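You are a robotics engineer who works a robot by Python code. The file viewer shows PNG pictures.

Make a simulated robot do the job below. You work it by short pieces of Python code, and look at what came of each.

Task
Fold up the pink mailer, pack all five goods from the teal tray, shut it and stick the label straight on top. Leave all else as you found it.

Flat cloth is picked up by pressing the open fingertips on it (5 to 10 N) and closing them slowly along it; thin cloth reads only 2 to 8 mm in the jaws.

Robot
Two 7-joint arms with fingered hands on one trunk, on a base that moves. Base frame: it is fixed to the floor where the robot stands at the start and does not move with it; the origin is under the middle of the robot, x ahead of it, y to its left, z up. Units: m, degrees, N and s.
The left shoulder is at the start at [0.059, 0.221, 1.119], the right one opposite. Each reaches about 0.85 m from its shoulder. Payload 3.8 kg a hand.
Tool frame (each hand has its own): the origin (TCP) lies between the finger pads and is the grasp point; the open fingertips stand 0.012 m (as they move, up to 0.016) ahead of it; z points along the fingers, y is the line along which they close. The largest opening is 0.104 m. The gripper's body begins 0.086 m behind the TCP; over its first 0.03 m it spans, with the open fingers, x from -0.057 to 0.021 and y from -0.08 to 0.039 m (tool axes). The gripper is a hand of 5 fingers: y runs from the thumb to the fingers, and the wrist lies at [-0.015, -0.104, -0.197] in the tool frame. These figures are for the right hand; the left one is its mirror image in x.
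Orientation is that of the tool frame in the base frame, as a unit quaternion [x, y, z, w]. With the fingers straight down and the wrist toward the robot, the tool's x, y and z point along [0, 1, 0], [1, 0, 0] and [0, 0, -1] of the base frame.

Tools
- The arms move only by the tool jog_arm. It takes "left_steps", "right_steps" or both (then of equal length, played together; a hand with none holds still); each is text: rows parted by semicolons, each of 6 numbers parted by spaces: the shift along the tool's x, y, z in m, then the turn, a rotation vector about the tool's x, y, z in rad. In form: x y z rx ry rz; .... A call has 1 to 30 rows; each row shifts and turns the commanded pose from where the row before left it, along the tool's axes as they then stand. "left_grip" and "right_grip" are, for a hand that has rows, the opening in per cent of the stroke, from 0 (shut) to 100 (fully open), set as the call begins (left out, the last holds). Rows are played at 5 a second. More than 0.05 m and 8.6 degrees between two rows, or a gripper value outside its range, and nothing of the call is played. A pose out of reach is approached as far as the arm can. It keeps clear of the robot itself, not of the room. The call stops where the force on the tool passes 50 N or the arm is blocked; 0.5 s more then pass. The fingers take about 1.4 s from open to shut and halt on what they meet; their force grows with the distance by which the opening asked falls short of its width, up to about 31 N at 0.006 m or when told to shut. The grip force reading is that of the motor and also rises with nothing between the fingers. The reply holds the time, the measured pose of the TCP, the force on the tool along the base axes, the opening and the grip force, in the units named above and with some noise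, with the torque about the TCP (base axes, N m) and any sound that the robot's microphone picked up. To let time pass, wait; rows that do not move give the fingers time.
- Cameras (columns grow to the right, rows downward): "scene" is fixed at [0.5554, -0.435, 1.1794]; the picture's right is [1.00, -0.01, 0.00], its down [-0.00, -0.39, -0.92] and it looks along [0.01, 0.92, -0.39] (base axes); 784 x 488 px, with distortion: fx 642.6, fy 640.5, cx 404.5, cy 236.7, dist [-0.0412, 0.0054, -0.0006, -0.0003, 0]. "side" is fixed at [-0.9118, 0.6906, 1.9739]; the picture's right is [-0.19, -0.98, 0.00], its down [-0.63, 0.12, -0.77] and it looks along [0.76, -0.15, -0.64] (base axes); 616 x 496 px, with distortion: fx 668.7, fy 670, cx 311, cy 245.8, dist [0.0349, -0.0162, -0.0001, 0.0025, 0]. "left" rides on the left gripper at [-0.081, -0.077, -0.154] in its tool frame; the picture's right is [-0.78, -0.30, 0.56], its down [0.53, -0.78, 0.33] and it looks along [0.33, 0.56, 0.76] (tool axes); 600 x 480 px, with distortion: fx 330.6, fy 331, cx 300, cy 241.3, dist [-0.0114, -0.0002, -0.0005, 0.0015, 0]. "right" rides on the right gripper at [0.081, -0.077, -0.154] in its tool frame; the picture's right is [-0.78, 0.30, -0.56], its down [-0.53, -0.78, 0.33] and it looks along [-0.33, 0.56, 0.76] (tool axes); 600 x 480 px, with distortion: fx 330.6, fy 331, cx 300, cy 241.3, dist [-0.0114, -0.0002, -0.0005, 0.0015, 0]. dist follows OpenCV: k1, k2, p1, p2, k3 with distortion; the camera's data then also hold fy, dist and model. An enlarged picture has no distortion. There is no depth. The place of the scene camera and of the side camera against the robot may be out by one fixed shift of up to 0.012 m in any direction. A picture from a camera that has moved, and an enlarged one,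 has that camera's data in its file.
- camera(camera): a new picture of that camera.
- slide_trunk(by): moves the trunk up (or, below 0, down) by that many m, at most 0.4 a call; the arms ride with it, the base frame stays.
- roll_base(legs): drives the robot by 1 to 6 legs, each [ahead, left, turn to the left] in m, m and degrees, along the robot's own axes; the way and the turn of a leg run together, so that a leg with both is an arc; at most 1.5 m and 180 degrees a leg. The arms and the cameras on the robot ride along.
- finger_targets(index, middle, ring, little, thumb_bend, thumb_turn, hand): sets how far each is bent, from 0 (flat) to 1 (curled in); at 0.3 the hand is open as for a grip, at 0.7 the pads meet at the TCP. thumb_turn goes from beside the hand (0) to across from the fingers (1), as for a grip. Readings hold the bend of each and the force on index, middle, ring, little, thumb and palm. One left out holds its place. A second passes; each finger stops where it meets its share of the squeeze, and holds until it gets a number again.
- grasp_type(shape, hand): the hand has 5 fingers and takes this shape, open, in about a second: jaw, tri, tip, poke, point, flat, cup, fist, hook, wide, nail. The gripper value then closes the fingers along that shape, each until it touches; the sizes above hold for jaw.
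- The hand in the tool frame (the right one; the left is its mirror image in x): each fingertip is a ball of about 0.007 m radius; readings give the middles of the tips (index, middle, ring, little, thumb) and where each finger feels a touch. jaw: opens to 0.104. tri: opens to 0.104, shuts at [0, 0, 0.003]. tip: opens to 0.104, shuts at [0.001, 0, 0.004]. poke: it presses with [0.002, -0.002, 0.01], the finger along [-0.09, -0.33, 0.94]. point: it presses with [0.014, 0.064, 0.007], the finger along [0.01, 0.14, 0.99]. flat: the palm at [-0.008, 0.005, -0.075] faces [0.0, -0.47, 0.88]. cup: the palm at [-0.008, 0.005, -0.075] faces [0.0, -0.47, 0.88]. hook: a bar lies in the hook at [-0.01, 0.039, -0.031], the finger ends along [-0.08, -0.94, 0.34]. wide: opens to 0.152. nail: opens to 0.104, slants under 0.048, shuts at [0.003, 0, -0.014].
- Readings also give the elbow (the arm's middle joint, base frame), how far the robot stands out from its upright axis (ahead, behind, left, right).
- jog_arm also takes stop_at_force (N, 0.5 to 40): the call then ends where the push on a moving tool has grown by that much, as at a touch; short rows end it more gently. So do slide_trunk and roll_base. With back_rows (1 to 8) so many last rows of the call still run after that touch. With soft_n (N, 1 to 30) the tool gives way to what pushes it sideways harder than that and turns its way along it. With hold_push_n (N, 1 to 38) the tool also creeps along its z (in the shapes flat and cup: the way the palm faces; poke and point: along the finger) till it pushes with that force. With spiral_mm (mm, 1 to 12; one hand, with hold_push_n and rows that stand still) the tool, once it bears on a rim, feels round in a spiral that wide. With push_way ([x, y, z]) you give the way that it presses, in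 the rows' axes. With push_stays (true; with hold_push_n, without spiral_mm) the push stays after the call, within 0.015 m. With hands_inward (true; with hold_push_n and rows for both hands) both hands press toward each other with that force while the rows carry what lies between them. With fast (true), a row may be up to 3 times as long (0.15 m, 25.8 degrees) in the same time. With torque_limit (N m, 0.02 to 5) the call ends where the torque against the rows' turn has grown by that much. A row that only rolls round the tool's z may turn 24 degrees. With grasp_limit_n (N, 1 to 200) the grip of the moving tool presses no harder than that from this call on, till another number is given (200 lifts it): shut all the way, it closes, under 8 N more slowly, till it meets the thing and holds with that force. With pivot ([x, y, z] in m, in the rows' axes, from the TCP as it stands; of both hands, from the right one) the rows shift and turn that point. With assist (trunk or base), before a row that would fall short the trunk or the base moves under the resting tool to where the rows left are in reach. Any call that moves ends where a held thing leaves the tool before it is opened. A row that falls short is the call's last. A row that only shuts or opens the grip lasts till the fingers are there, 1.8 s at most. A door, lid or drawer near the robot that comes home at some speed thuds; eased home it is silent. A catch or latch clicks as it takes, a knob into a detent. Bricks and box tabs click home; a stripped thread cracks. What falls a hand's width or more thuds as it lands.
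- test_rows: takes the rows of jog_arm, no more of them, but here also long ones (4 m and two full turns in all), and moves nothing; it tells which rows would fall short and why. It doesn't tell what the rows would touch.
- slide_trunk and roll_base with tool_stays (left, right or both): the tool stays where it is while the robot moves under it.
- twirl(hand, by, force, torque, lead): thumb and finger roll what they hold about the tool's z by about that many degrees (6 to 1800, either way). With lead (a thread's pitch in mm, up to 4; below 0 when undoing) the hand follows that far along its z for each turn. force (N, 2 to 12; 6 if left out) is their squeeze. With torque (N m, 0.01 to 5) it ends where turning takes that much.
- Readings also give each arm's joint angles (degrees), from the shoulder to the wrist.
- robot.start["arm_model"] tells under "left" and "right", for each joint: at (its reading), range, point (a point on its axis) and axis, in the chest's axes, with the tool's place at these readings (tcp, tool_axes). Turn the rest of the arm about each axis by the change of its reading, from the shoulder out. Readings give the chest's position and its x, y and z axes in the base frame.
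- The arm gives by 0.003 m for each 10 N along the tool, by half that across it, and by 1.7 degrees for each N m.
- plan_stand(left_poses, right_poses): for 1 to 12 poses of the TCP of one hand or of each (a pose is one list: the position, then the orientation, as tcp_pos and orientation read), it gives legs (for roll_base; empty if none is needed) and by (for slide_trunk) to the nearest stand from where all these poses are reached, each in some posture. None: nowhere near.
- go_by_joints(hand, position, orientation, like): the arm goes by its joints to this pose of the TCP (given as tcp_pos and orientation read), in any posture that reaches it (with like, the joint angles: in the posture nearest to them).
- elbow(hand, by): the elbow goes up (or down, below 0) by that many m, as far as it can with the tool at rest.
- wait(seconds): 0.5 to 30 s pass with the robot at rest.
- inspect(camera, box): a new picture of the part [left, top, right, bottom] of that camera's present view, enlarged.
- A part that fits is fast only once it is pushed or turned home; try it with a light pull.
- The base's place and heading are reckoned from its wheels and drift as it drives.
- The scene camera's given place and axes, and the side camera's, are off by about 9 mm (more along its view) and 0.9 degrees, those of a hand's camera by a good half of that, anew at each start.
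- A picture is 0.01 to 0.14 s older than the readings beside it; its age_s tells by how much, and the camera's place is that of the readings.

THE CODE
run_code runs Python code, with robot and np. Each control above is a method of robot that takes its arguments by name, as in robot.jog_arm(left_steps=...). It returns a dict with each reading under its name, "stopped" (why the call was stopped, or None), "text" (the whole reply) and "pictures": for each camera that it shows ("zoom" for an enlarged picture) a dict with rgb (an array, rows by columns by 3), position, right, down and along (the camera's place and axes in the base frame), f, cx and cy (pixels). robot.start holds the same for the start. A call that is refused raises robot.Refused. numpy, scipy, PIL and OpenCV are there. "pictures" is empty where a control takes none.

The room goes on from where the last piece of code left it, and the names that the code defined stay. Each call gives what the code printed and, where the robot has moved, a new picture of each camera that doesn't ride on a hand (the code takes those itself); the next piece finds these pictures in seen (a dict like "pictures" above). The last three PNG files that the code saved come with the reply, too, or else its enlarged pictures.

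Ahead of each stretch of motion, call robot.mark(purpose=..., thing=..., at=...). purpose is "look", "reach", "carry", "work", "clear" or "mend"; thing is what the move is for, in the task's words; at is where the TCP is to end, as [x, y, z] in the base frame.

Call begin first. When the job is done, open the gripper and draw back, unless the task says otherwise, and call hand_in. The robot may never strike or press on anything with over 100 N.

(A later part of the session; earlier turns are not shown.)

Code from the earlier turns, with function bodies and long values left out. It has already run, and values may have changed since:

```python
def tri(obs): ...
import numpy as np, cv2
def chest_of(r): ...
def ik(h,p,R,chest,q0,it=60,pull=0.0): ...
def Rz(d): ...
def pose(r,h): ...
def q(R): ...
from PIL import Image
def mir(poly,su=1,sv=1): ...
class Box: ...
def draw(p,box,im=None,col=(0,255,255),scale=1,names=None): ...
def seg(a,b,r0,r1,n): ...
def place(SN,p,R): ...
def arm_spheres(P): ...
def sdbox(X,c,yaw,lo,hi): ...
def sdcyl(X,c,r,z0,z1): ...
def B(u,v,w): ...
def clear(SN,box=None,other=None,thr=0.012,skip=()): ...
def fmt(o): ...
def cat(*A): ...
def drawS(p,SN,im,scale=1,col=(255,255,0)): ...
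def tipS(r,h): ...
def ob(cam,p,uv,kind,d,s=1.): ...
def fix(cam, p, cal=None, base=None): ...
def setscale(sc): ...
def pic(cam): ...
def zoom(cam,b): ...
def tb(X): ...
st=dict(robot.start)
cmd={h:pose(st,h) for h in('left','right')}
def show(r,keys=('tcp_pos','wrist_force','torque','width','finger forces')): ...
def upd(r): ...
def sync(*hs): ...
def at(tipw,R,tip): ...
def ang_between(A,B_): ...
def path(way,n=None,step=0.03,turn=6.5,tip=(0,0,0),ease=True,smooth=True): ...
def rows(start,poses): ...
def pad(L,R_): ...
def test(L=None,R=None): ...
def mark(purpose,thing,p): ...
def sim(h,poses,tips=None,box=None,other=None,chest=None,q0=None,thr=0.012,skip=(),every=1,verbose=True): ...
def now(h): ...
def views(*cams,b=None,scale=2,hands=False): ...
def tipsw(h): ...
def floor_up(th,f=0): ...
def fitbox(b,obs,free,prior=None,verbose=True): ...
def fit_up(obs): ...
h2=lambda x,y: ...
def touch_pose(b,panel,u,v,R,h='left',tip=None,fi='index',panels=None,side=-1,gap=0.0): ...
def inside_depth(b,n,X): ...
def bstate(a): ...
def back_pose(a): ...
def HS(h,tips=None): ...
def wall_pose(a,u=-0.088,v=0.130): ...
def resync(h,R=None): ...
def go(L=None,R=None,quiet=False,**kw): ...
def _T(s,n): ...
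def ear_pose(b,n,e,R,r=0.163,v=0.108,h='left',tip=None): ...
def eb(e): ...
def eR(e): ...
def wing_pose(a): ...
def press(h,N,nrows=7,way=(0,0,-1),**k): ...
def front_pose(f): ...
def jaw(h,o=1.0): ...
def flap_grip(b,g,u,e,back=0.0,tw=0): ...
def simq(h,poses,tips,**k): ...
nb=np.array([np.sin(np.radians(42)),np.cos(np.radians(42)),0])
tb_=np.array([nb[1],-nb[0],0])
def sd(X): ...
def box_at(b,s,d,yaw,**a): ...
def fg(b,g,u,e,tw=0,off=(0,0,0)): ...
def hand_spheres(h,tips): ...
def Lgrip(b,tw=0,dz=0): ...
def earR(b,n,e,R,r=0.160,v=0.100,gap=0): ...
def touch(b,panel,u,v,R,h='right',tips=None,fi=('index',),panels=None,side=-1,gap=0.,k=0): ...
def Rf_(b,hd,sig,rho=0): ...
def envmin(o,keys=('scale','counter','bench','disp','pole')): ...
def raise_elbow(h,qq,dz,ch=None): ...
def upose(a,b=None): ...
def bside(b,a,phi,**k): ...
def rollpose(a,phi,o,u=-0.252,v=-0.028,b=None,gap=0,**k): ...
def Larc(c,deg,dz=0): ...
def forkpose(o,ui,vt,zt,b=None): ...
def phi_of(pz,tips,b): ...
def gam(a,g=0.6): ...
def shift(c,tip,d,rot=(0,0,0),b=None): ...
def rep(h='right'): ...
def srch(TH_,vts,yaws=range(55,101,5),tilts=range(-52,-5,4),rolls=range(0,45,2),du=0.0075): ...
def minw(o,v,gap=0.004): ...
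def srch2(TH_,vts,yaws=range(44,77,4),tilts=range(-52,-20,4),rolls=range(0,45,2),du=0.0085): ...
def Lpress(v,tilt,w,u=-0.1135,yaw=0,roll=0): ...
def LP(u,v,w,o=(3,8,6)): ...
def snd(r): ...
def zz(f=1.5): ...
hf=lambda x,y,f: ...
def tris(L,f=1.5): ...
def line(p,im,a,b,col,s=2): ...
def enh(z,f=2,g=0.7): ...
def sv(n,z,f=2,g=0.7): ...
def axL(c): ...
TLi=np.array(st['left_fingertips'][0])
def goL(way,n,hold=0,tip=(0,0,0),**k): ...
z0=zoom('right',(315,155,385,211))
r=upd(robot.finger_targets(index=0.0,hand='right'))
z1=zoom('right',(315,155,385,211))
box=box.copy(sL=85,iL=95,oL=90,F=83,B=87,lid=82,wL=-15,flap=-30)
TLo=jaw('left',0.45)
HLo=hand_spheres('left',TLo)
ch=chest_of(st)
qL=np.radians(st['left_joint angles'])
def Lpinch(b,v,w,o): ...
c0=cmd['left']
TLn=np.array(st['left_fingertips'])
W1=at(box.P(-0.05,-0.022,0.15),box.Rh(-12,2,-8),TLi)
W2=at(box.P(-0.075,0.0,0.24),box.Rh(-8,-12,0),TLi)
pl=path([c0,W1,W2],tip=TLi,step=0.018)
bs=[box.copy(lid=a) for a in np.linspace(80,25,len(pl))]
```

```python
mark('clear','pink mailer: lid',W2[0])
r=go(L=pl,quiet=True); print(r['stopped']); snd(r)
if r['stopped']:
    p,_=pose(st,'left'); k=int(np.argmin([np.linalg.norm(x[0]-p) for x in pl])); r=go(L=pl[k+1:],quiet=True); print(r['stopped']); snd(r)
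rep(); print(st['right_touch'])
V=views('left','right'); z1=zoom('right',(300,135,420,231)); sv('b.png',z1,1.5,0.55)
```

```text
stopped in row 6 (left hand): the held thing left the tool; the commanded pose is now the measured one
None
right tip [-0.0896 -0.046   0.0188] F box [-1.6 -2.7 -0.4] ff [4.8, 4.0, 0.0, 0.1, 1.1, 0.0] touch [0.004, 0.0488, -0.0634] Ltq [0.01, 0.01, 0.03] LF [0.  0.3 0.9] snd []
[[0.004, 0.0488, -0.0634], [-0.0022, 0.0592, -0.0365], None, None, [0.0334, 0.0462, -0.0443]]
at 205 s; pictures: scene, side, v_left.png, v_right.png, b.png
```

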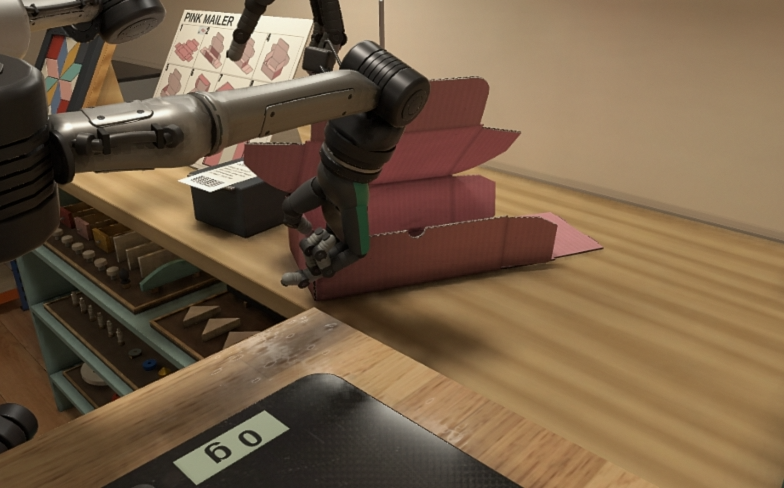

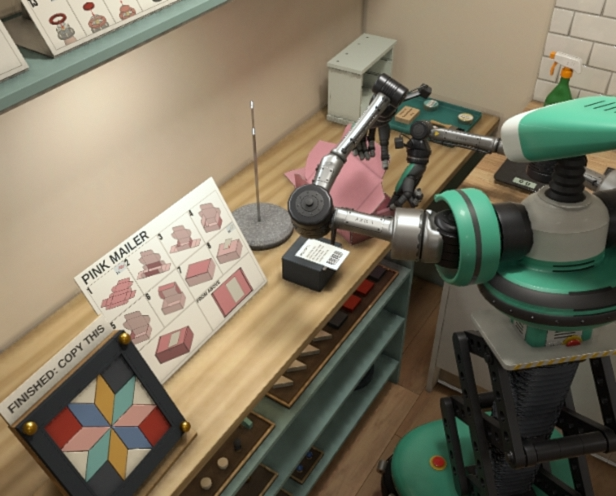

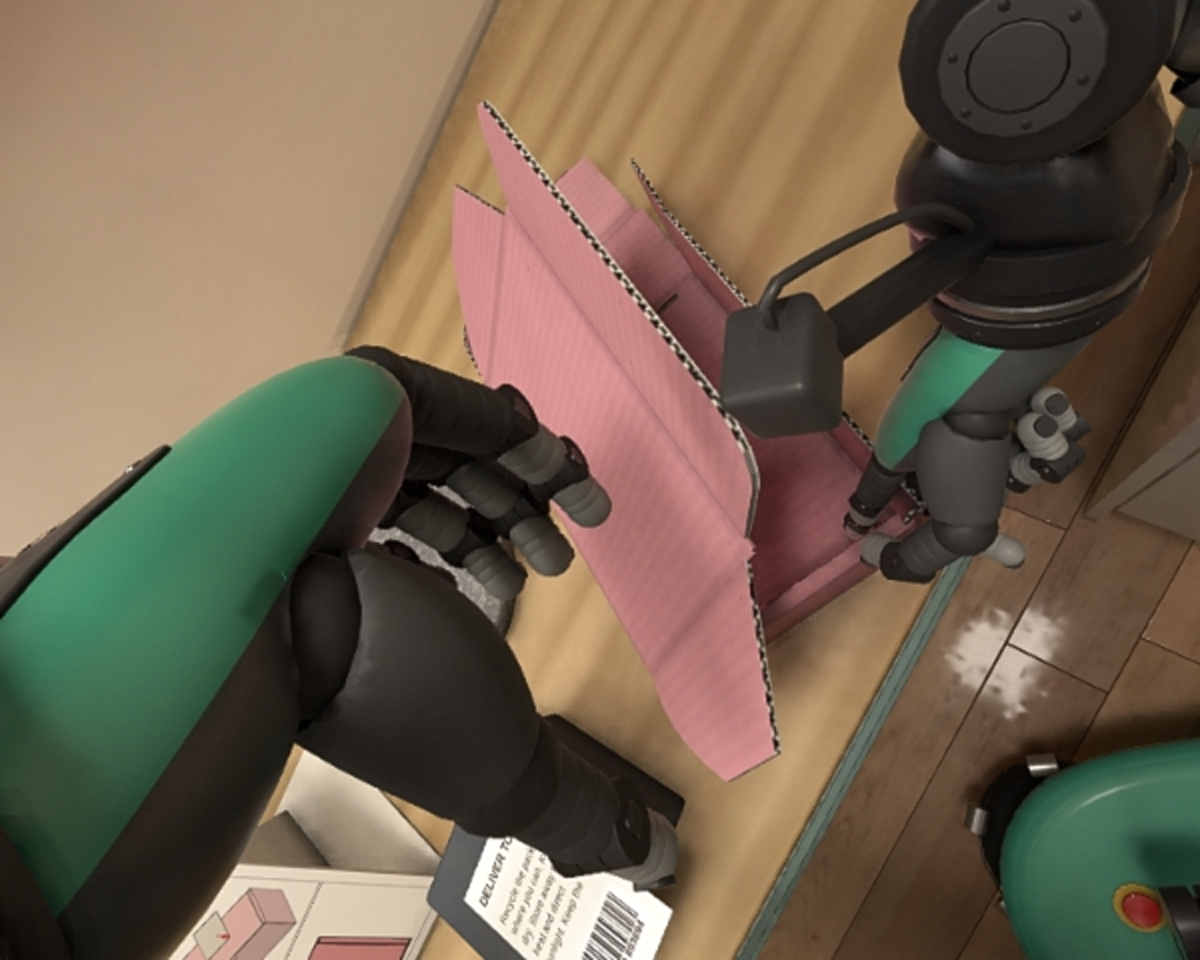

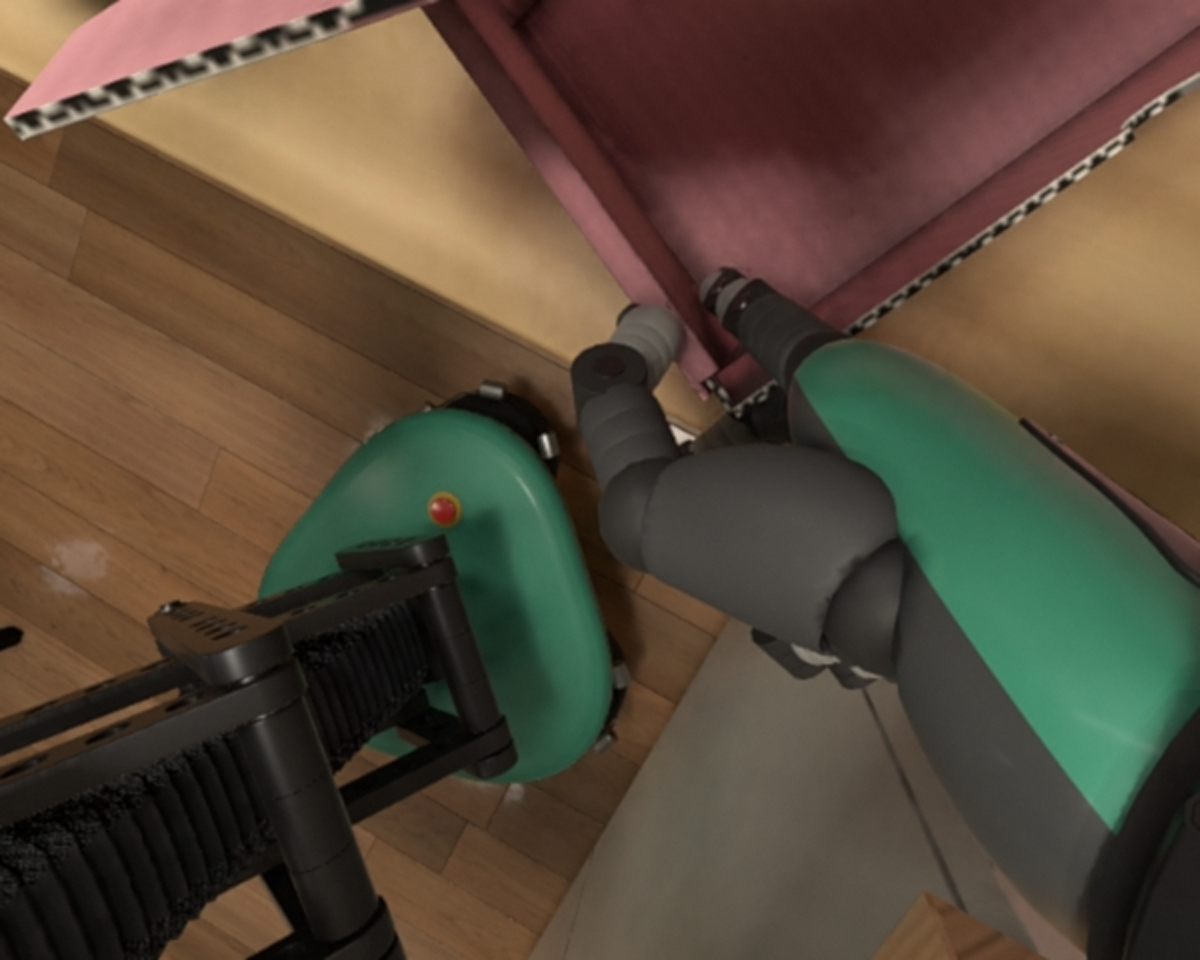

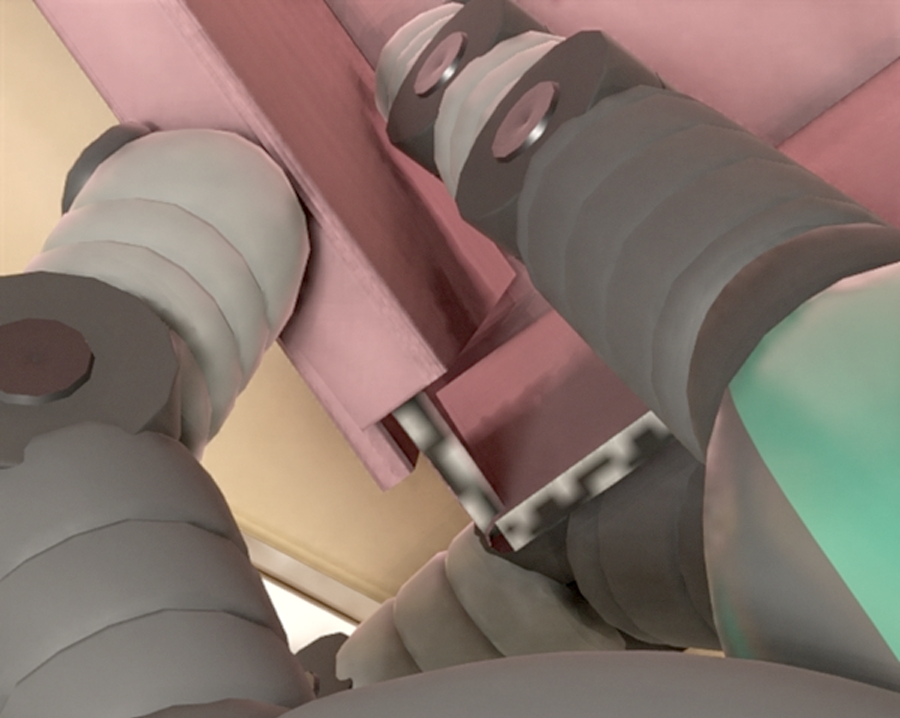

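```python
S_,L_,R_=pic('scene'),V['left'],V['right']
obs=[(S_,(601.5,247.5),'iR',(267.5,-64)),(S_,(556,223.5),'eFR',(179,-125),-1.5),(S_,(315,299),'F',(-112.5,-69.5),-3),(S_,(521,130.5),'wR',(170,249),-1.5),(S_,(244,142),'wL',(-170,249),-1.5),(S_,(489.5,86),'flap',(100.5,326)),
(L_,h2(587,157),'iR',(267.5,-64)),(L_,h2(634,160),'eFR',(179,-125),-1.5),(L_,h2(457,185),'wR',(170,249),-1.5),(L_,h2(779,752),'wL',(-170,249),-1.5),(L_,h2(728,781),'wL',(-170,201),-3),(L_,h2(753,548),'lid',(-105,278),-1.5),
(R_,h2(15,128),'wL',(-170,249),-1.5),(R_,h2(704,399),'oL',(-190.5,-71),-3),(R_,h2(733,410),'F',(-112.5,-142),0),(R_,h2(515,27),'B',(-109,69.5),0)]
b4=fitbox(box.copy(lid=45,flap=-20,wL=-10),obs[:-1],['x','y','yaw','F','B','lid','flap','wL','wR','eFR','oL'])
for k,p in (('scene',S_),('left',L_),('right',R_)): Image.fromarray(draw(p,b4,scale=2)).save('v_%s.png'%k)
print(b4.inv(tipsw('right')).round(4),st['right_fingertips'],st['right_bend'])
```

```text
fit [0.5552 0.3048 0.8243] 19.15 [0. 0. 0.] {'B': 89.0, 'lid': 46.5, 'wL': -18.2, 'eBL': 90.0, 'F': 83.2, 'eFL': 90.0, 'eFR': -8.2, 'wR': -1.3, 'oL': 90.8, 'sL': 85.0, 'iL': 95.0, 'eBR': 2.0, 'oR': -2.0, 'flap': -28.8} res mm [ 1.5  5.   1.8  1.7  4.4  1.4  1.4  0.7  1.3  1.5 -2.3  2.2  0.8  4.6 -1.5  0.2 -1.5 -2.5  1.   2.   0.8  1.3  0.8  1.  -1.9  0.1 -0.7 -1.   0.9 -1.2]
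[[-0.0974 -0.0501  0.0188]
 [-0.151  -0.0977  0.0442]
 [-0.1199 -0.1334  0.1042]
 [-0.1135 -0.1424  0.1019]
 [-0.1203 -0.0542  0.081 ]] [[0.0119, 0.0992, -0.0278], [-0.0087, 0.0309, -0.0013], [-0.0252, -0.0109, -0.0631], [-0.0357, -0.0098, -0.0673], [0.037, 0.0405, -0.0461]] [0.0, 0.54, 1.0, 1.0, 1.0, 0.57]
at 205 s; pictures: v_scene.png, v_left.png, v_right.png
```

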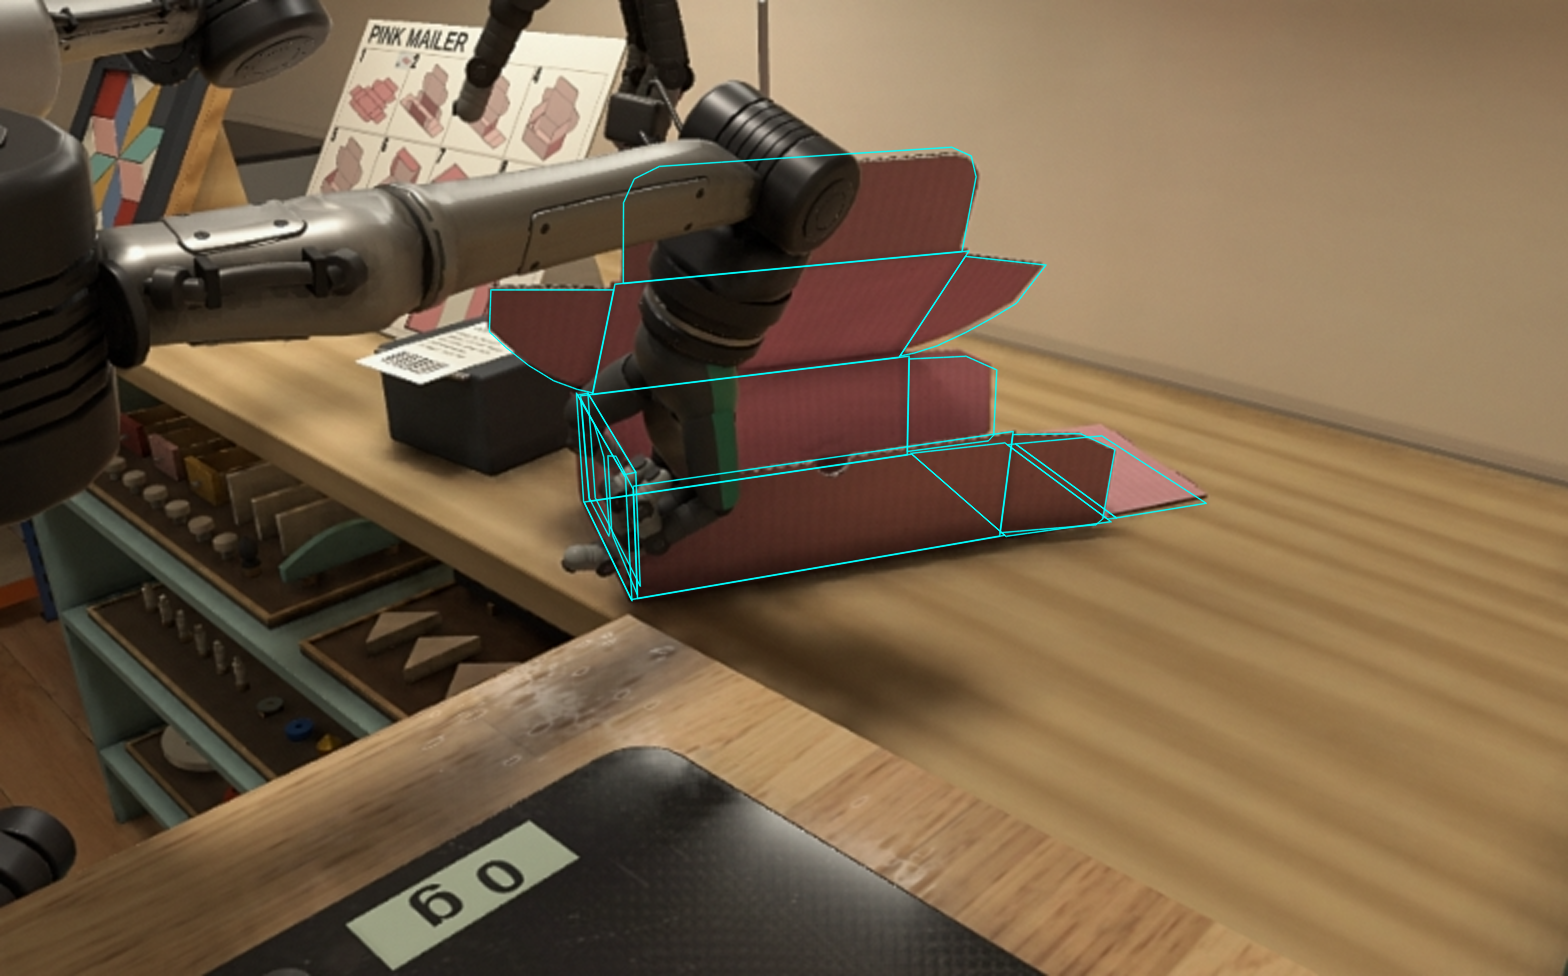

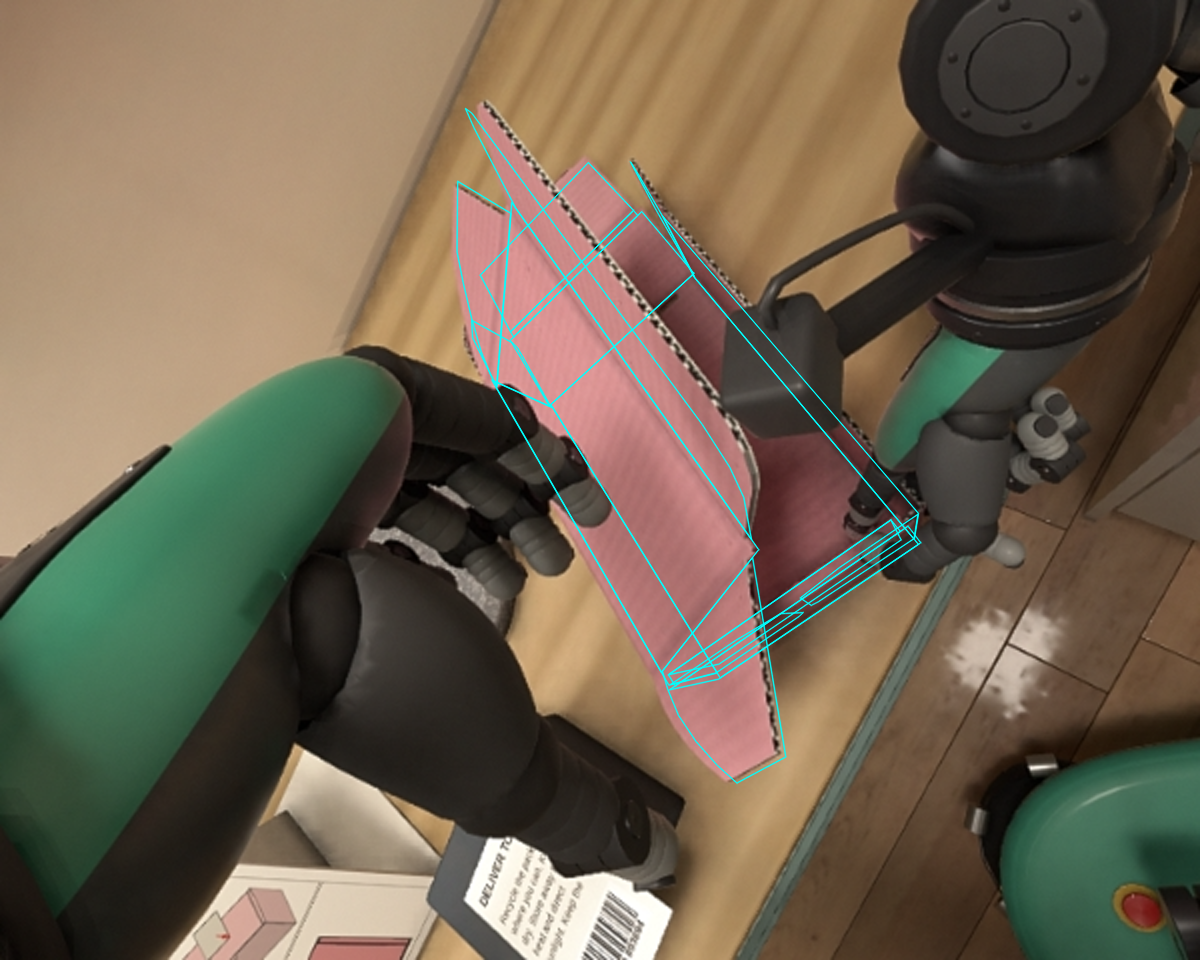

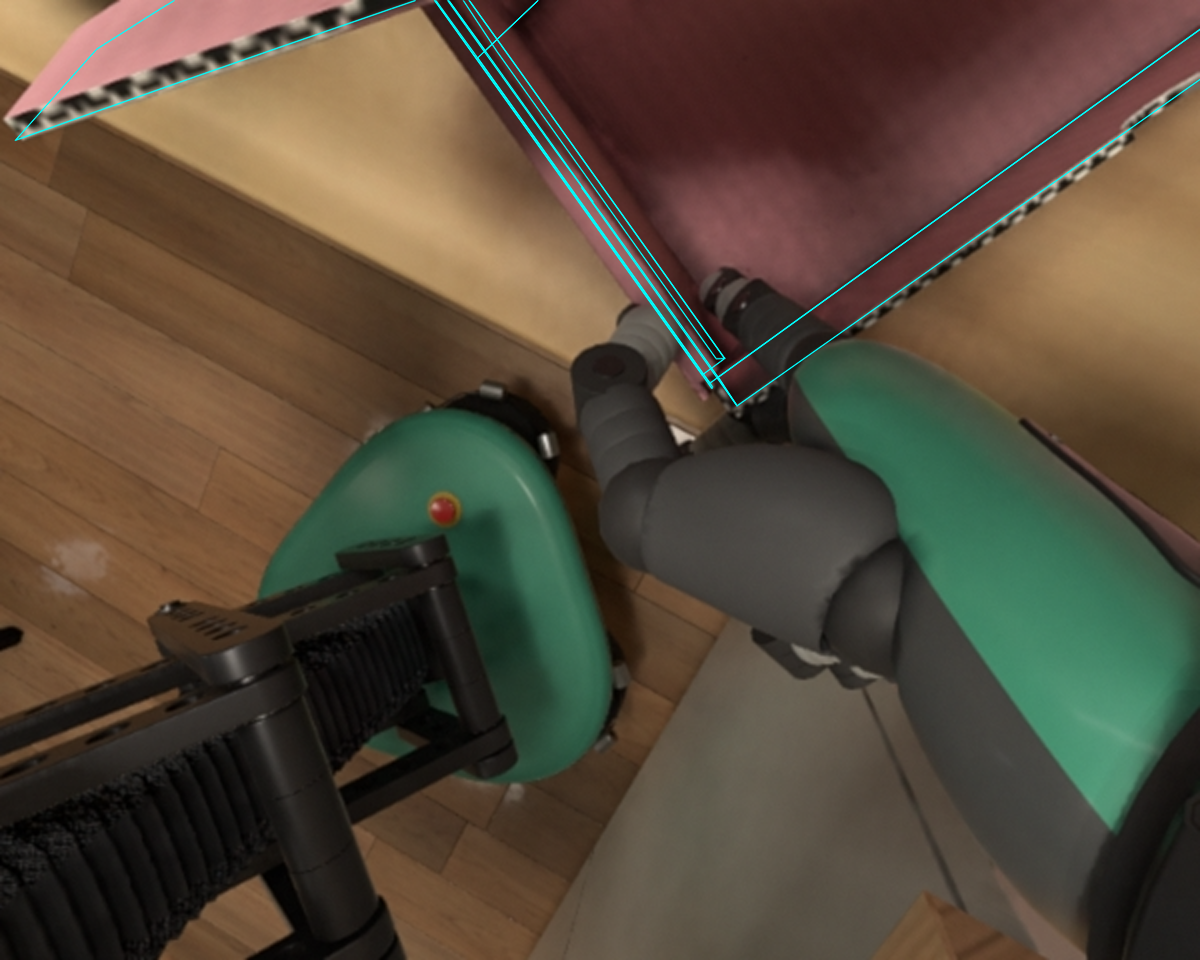

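```python
box=b4.copy(sL=75,iL=97,oL=90,flap=-22,oR=0)
pv=box.P(-0.112,-0.072,0); print(pv,sd(pv))
def turned(a,ds,dd):
    Rr=Rz(a); t=ds*tb_+dd*nb; b=box.copy(); b.yaw=box.yaw+a; b.c=pv+Rr@(box.c-pv)+t
    c=cmd['right']; return b,(pv+Rr@(c[0]-pv)+t,Rr@c[1])
N_=14; ss=[(lambda t:t-0.27*np.sin(2*np.pi*t)/(2*np.pi))(k/N_) for k in range(1,N_+1)]
TRn=st['right_fingertips']
for A,ds,dd in[(-55,0,0.02),(-60,-0.02,0.03),(-60,-0.04,0.03)]:
    BR=[turned(A*s,ds*s,dd*s) for s in ss]; print(A,ds,dd,BR[-1][0].c,BR[-1][0].yaw)
    oR_,qR=simq('right',[x[1] for x in BR],TRn,thr=0.02,every=4,skip=('bench',))
bN=BR[-1][0]
```

```text
[0.473  0.2001 0.8243] [[-0.1588  0.034 ]]
-55 0 0.02 [0.6193 0.2077 0.8243] -35.85334512180225
   13   ('q', [92.0, 1.0, -88.0, 74.0, -83.0, 68.0, -93.0], 'elb', [-0.36, -0.41, 0.26])
-60 -0.02 0.03 [0.61   0.217  0.8243] -40.85334512180225
   13   ('q', [93.0, -2.0, -89.0, 74.0, -85.0, 65.0, -84.0], 'elb', [-0.36, -0.39, 0.26])
-60 -0.04 0.03 [0.5951 0.2303 0.8243] -40.85334512180225
   13   ('q', [93.0, -4.0, -90.0, 74.0, -86.0, 64.0, -82.0], 'elb', [-0.35, -0.38, 0.26])
at 205 s; pictures: none, as the robot has not moved
```

```python
A,ds,dd=-66,-0.06,0.03
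BR=[turned(A*s,ds*s,dd*s) for s in ss]; bN=BR[-1][0]; print(bN.c,bN.yaw)
oR_,qR=simq('right',[x[1] for x in BR],TRn,thr=0.02,every=4,skip=('bench',))
TL=jaw('left',0.3); tipm=(TL[0]+TL[1])/2
def LPb(b,u,v,w,o): return at(b.P(u,v,w),b.Rh(*o),tipm)
o_=(0,18,8)
Wa=LPb(bN,-0.165,-0.035,0.23,o_); Wb=LPb(bN,-0.150,-0.032,0.125,o_); Wc=LPb(bN,-0.1135,-0.012,0.095,o_)
plL=path([cmd['left'],Wa],n=N_,tip=tipm)
oL_,qL=simq('left',plL,TL,box=[x[0] for x in BR],other=oR_,thr=0.02,every=1)
print('down')
_=simq('left',path([Wa,Wb,Wc],tip=tipm,step=0.02),TL,box=bN,other=oR_[-1],thr=0.015,q0=qL)
for lid in(40,30,20,10): print(lid,fmt(clear(place(hand_spheres('left',TL),*Wc),bN.copy(lid=lid),None,0.01)))
```

```text
[0.5776 0.2301 0.8243] -46.85334512180225
   13   ('q', [94.0, -6.0, -91.0, 77.0, -90.0, 62.0, -70.0], 'elb', [-0.35, -0.37, 0.27])
   13   ('q', [95.0, 109.0, -70.0, 123.0, 127.0, -53.0, -43.0], 'elb', [-0.47, 0.38, 0.31])
down
   3  ring/wL:7 little/wL:14 
   4  little/wL:-3 ring/wL:3 
   5  little/wL:-7 ring/wL:0 middle/wL:14 
   6  little/wL:-8 ring/wL:-3 middle/wL:10 index/other_thumb:15 
   7  ring/wL:-10 little/wL:-8 middle/wL:4 index/other_thumb:11 middle/lid:13 
   8  ring/wL:-10 little/wL:-8 middle/wL:-3 middle/lid:4 ring/lid:4 palm/wL:7 index/other_thumb:9 little/lid:14 index/sL:14 
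   9  middle/wL:-10 ring/wL:-9 little/wL:-8 ring/lid:-7 middle/lid:-4 palm/wL:2 little/lid:3 index/sL:6 middle/sL:9 index/iL:9 index/wL:11 middle/iL:11 index/oL:12 middle/flap:13 index/other_thumb:13 middle/oL:14 index/lid:15 ring/sL:15 ('q', [87.0, 99.0, -87.0, 118.0, 121.0, -32.0, -52.0], 'elb', [-0.41, 0.37, 0.3])
40 ring/wL:-10 little/wL:-8 palm/wL:-5 ring/lid:-4 little/lid:2 middle/wL:2 middle/lid:6 index/sL:6 middle/sL:9 index/iL:9
30 palm/wL:-6 little/wL:-4 little/lid:6 index/sL:6 ring/wL:7 middle/sL:9 index/iL:9
20 index/sL:6 middle/sL:9 index/iL:9
10 index/sL:6 middle/sL:9 index/iL:9
at 205 s; pictures: none, as the robot has not moved
```

```python
p,R=pose(st,'right')
ip=tri([(R_,h2(607,372)),(L_,h2(908,563))]); mc=tri([(R_,h2(628,510)),(L_,h2(965,532))]); print(ip,mc)
IPt=R.T@(ip[0]-p); MCt=R.T@(mc[0]-p); print(IPt,MCt,box.inv(ip[0]),box.inv(mc[0]))
def HR_now(tips):
    S,N=hand_spheres('right',tips); k=N!='thumb'
    T=np.concatenate([seg([0.008,-0.035,-0.10],MCt,0.018,0.013,5),seg(MCt,IPt,0.011,0.009,4),seg(IPt,tips[4],0.009,0.007,3)])
    return np.concatenate([S[k],T]),np.concatenate([N[k],['thumb']*len(T)])
HRn=HR_now(TRn); Rend=cat(place(HRn,*BR[-1][1]),(oR_[-1][0][-18:],oR_[-1][1][-18:]))
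im=cv2.resize(np.ascontiguousarray(L_['rgb']),None,fx=2,fy=2,interpolation=cv2.INTER_CUBIC); drawS(L_,place(HRn,p,R),im,2); Image.fromarray(im).save('a.png')
o_=(0,20,6)
Wa=LPb(bN,-0.175,-0.062,0.22,o_); Wb=LPb(bN,-0.168,-0.060,0.140,o_); Wb2=LPb(bN,-0.150,-0.02,0.118,o_); Wc=LPb(bN,-0.1135,-0.008,0.095,o_)
plL=path([cmd['left'],Wa],n=N_,tip=tipm)
oRs=[cat(place(HRn,*x[1]),(o[0][-18:],o[1][-18:])) for x,o in zip(BR,oR_)]
oL_,qL=simq('left',plL,TL,box=[x[0] for x in BR],other=oRs,thr=0.02,every=1)
print('down')
plD=path([Wa,Wb,Wb2,Wc],tip=tipm,step=0.015)
_=simq('left',plD,TL,box=bN,other=Rend,thr=0.012,q0=qL)
```

```text
(array([0.4495, 0.2048, 0.9309]), [array([2.1, 7.2]), array([-3.8,  1. ])]) (array([0.4516, 0.1808, 0.9581]), [array([5.2, 6.3]), array([-3.1,  2.5])])
[ 0.0445  0.013  -0.0515] [ 0.0352 -0.0199 -0.0636] [[-0.1326 -0.0599  0.1066]] [[-0.1385 -0.0832  0.1338]]
   4  index/other_cam:20 
   5  index/other_cam:19 
   6  index/other_cam:20 
   13   ('q', [99.0, 115.0, -76.0, 128.0, 130.0, -51.0, -45.0], 'elb', [-0.5, 0.38, 0.31])
down
   4  index/other_thumb:10 
   5  index/other_thumb:4 
   6  index/other_thumb:1 middle/other_thumb:11 
   7  index/other_thumb:4 little/wL:6 
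   8  little/wL:-8 ring/wL:-1 index/other_thumb:8 
   9  ring/wL:-9 little/wL:-8 middle/wL:0 index/other_thumb:10 
   10  ring/wL:-9 little/wL:-8 middle/wL:-5 index/other_thumb:12 
   11  ring/wL:-8 middle/wL:-8 little/wL:-8 middle/lid:9 palm/wL:11 ring/lid:12 
   12  middle/wL:-10 ring/wL:-8 little/wL:-7 middle/lid:0 ring/lid:3 palm/wL:6 index/wL:9 
   13  middle/wL:-10 ring/wL:-8 little/wL:-7 ring/lid:-6 middle/lid:-4 palm/wL:1 little/lid:4 index/wL:7 index/sL:7 middle/sL:8 index/iL:10 middle/iL:11 index/oL:12 ('q', [94.0, 98.0, -94.0, 116.0, 127.0, -33.0, -57.0], 'elb', [-0.41, 0.37, 0.3])
at 205 s; pictures: a.png
```

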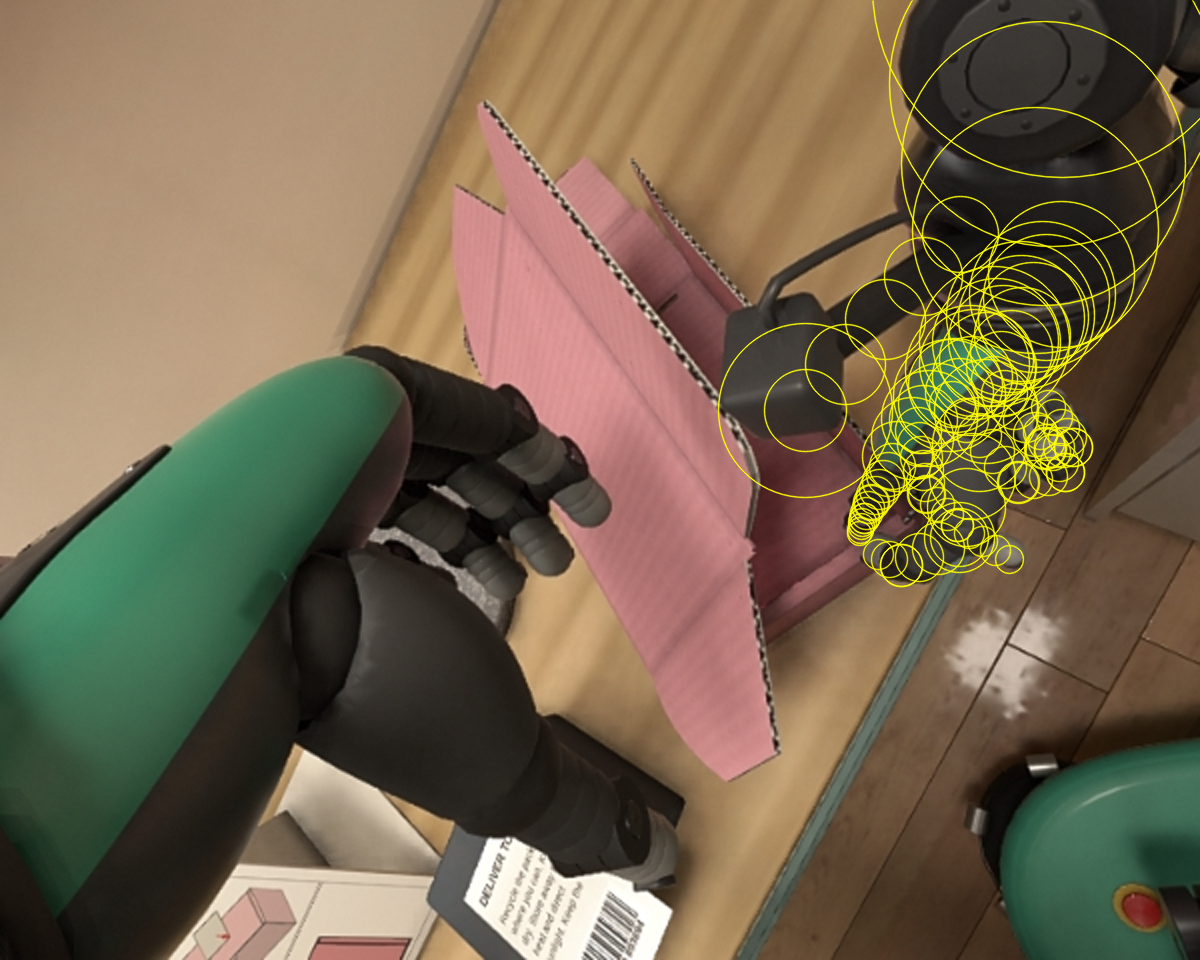

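```python
N_=18; ss=[(lambda t:t-0.4*np.sin(2*np.pi*t)/(2*np.pi))(k/N_) for k in range(1,N_+1)]
BR=[turned(A*s,ds*s,dd*s) for s in ss]; plL=path([cmd['left'],Wa],n=N_,tip=tipm)
mark('mend','pink mailer: turn it back square to the bench',BR[-1][1][0])
r=go(L=plL,R=[x[1] for x in BR],left_grip=30); snd(r)
box=bN.copy(); rep(); print(st['right_touch'])
V=views('scene','left','right',b=box)
```

```text
t 209.2 stopped: None
  left {'tcp_pos': [0.3956, 0.3315, 1.042], 'wrist_force': [-0.4, 0.7, -0.4], 'torque': [-0.01, -0.04, 0.0], 'width': 0.0313, 'finger forces': [0.0, 0.1, 0.0, 0.1, 0.0, 0.1]}
  right {'tcp_pos': [0.3891, 0.2887, 0.8953], 'wrist_force': [0.3, 0.2, -0.5], 'torque': [-0.09, -0.01, 0.05], 'width': 0.0523, 'finger forces': [4.6, 3.8, 0.1, 0.0, 1.0, 0.0]}
  + right_touch [[0.004, 0.0488, -0.0629], [-0.0025, 0.0606, -0.0362], None, None, [0.0348, 0.0451, -0.0453]]
  + left joints allow a turn about the tool's z of [160.0, -40.0]
  + right joints allow a turn about the tool's z of [40.0, -60.0]
  err left [ 0.9  0.5 -1.1] 0.3 elbow [-0.0419, 0.4956, 1.1254] [99.5, 115.3, -75.5, 127.9, 130.6, -51.7, -45.2]
  err right [6.2 2.7 2.4] 2.0 elbow [0.3445, -0.1625, 1.0904] [94.2, -5.8, -90.6, 77.1, -91.2, 61.7, -68.2]
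right tip [-0.0976 -0.0441  0.0187] F box [ 1.9 -2.5 -0.4] ff [4.6, 3.8, 0.1, 0.0, 1.0, 0.0] touch [0.004, 0.0488, -0.0629] Ltq [-0.01, -0.04, 0.0] LF [-0.8  0.2 -0.4] snd []
[[0.004, 0.0488, -0.0629], [-0.0025, 0.0606, -0.0362], None, None, [0.0348, 0.0451, -0.0453]]
at 209 s; pictures: scene, side, v_scene.png, v_left.png, v_right.png
```

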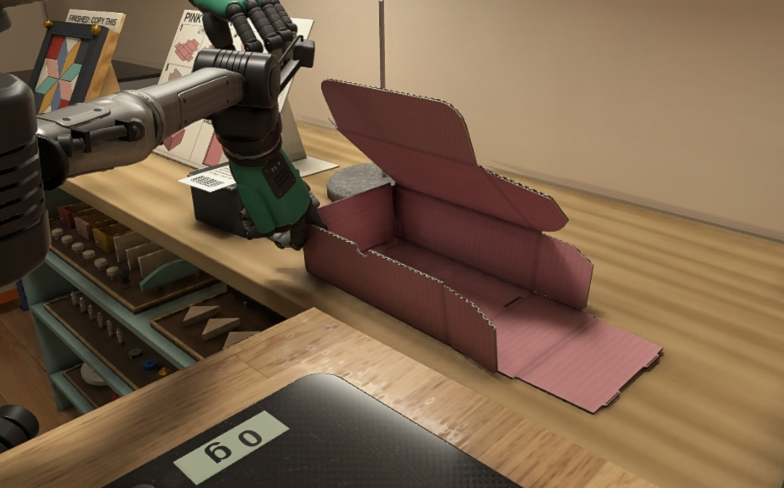

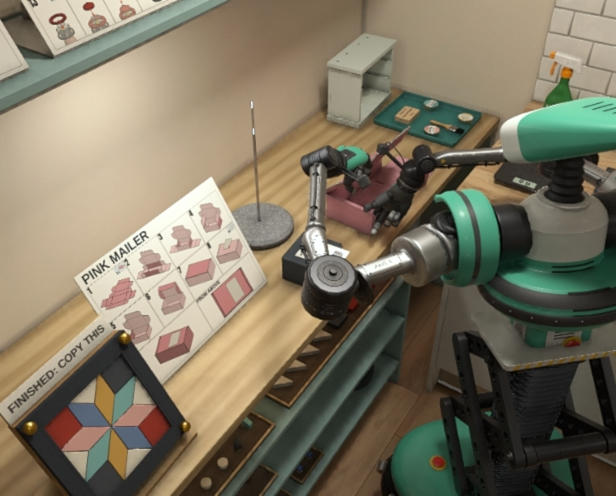

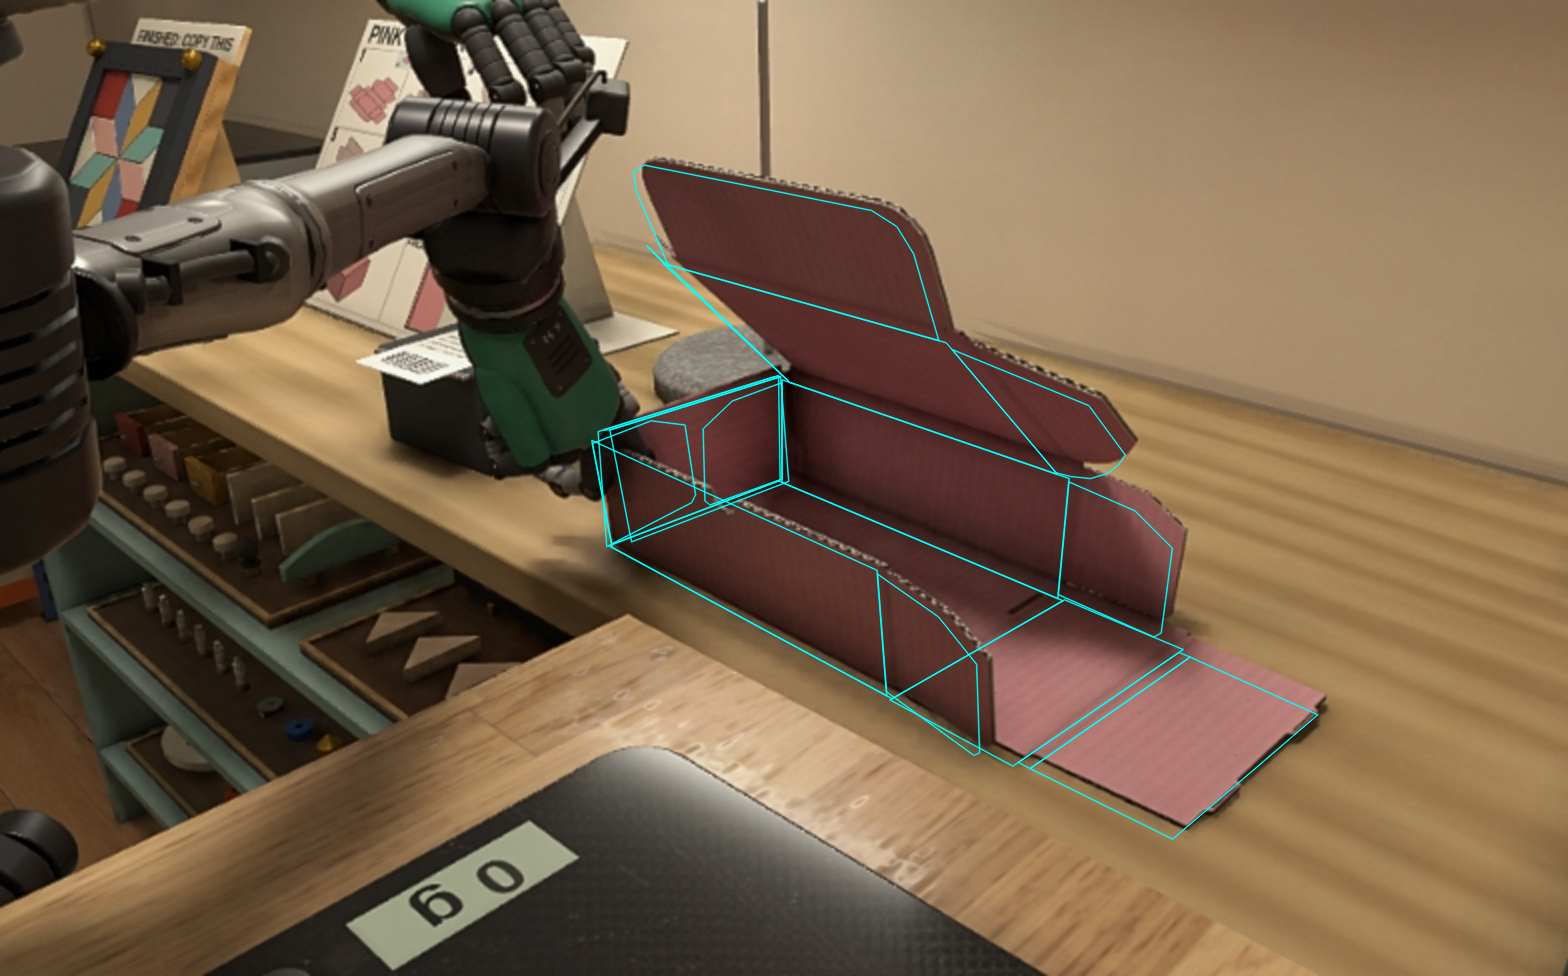

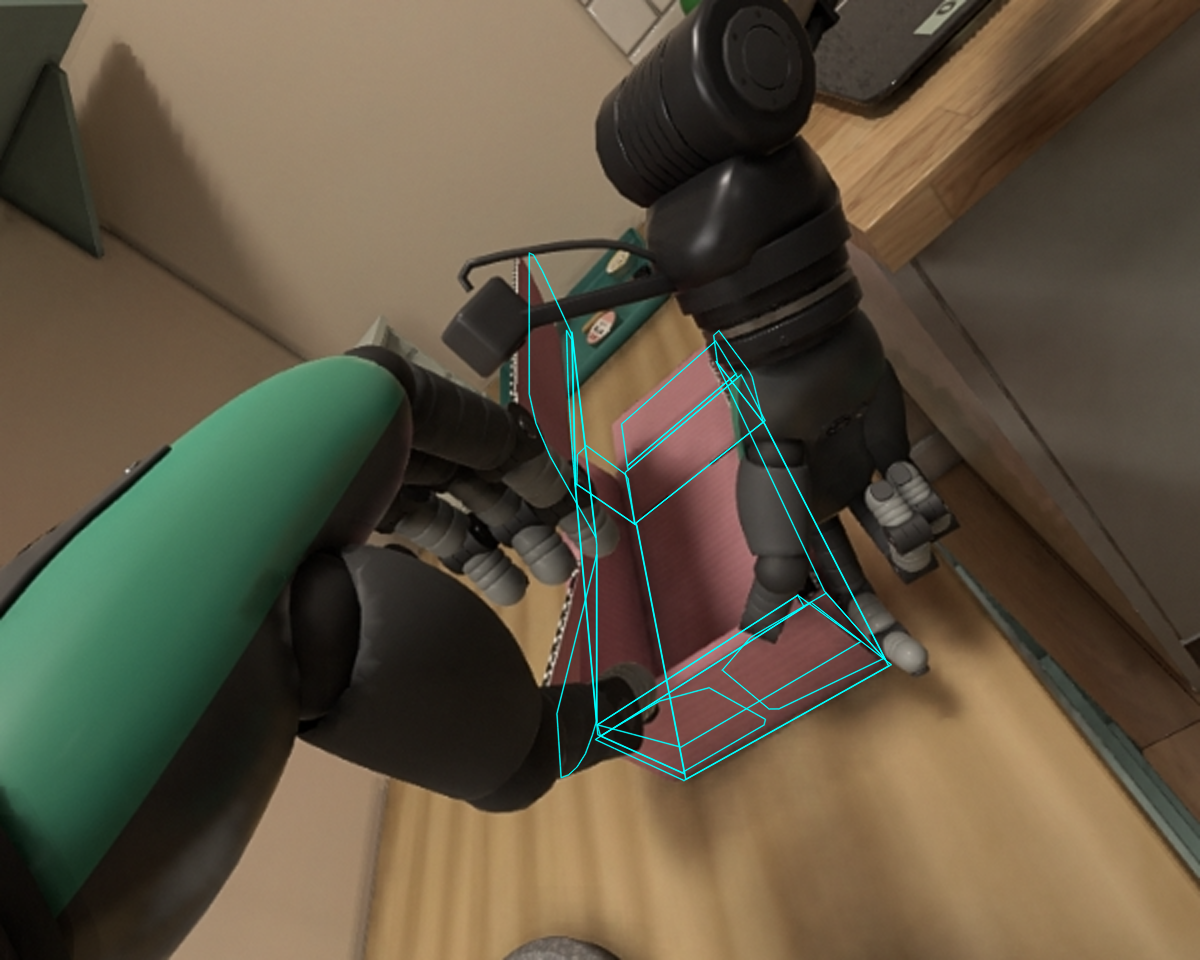

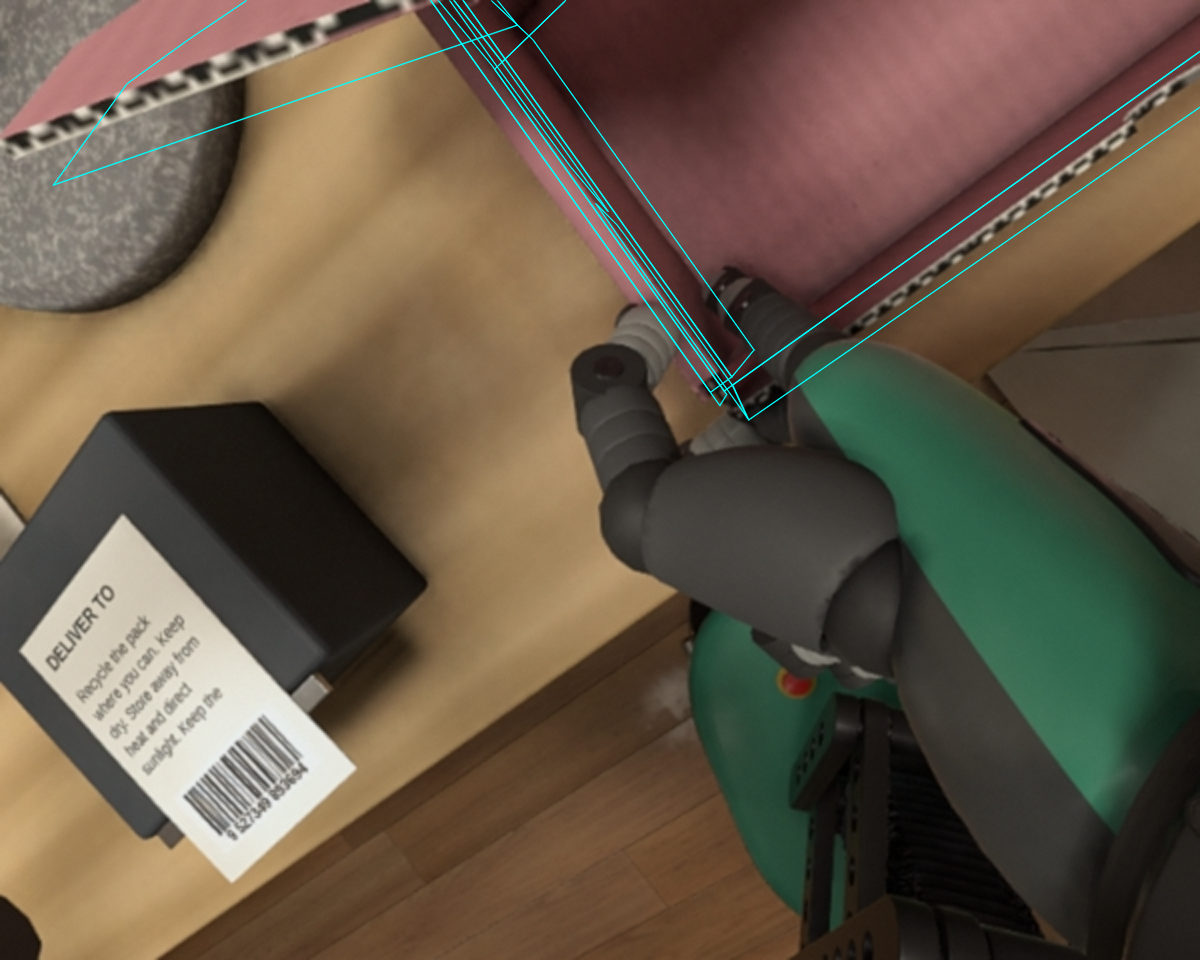

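```python
sync('right')
S_,L_,R_=V['scene'],V['left'],V['right']
obs=[(S_,h2(1186,823),'iR',(267.5,-64)),(S_,h2(1326,694),'iR',(267.5,64)),(S_,h2(990,655),'eFR',(179,-125),-1.5),(S_,h2(1186,528),'eBR',(179,125)),(S_,h2(612,543),'F',(-112.5,-69.5),-3),(S_,h2(1135,437),'wR',(170,249),-1.5),(S_,h2(962,333),'lid',(105,278),-1.5),
(L_,h2(612,424),'iR',(267.5,64)),(L_,h2(888,657),'oL',(-116,-71),-3),(L_,h2(676,778),'oL',(-116,71),-3),
(R_,h2(5,147),'wL',(-170,249),-1.5),(R_,h2(701,397),'oL',(-190.5,-71),-3),(R_,h2(731,408),'F',(-112.5,-142),0),(R_,h2(1130,118),'F',(-12,-142),-1.5)]
b5=fitbox(box,obs[:-1],['x','y','yaw','F','B','lid','wL','wR','eFR','eBR','oL','oR'])
for k,p in (('scene',S_),('right',R_)): Image.fromarray(draw(p,b5,scale=2)).save('v_%s.png'%k)
print(b5.inv(tipsw('right')).round(4))
sv('a.png',zoom('scene',(300,175,420,270)),2,0.5)
```

```text
fit [0.5811 0.2319 0.8243] -45.89 [0. 0. 0.] {'B': 76.7, 'lid': 60.1, 'wL': -15.3, 'eBL': 90.0, 'F': 86.0, 'eFL': 90.0, 'eFR': -8.5, 'wR': 7.6, 'oL': 88.9, 'sL': 75.0, 'iL': 97.0, 'eBR': 4.8, 'oR': 2.3, 'flap': -22.0} res mm [  1.2  -1.5   0.5   1.2   0.6   1.3   0.7   5.6   0.3   3.8 -13.6  -8.8   6.3   3.5  -0.6   1.4   0.3   5.8   4.2   5.5   6.   -5.8   1.8   2.    3.2  -3. ]
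[[-0.0995 -0.0462  0.0187]
 [-0.1552 -0.0926  0.0459]
 [-0.123  -0.1293  0.1047]
 [-0.1168 -0.1385  0.1021]
 [-0.1226 -0.05    0.0821]]
at 209 s; pictures: v_scene.png, v_right.png, a.png
```

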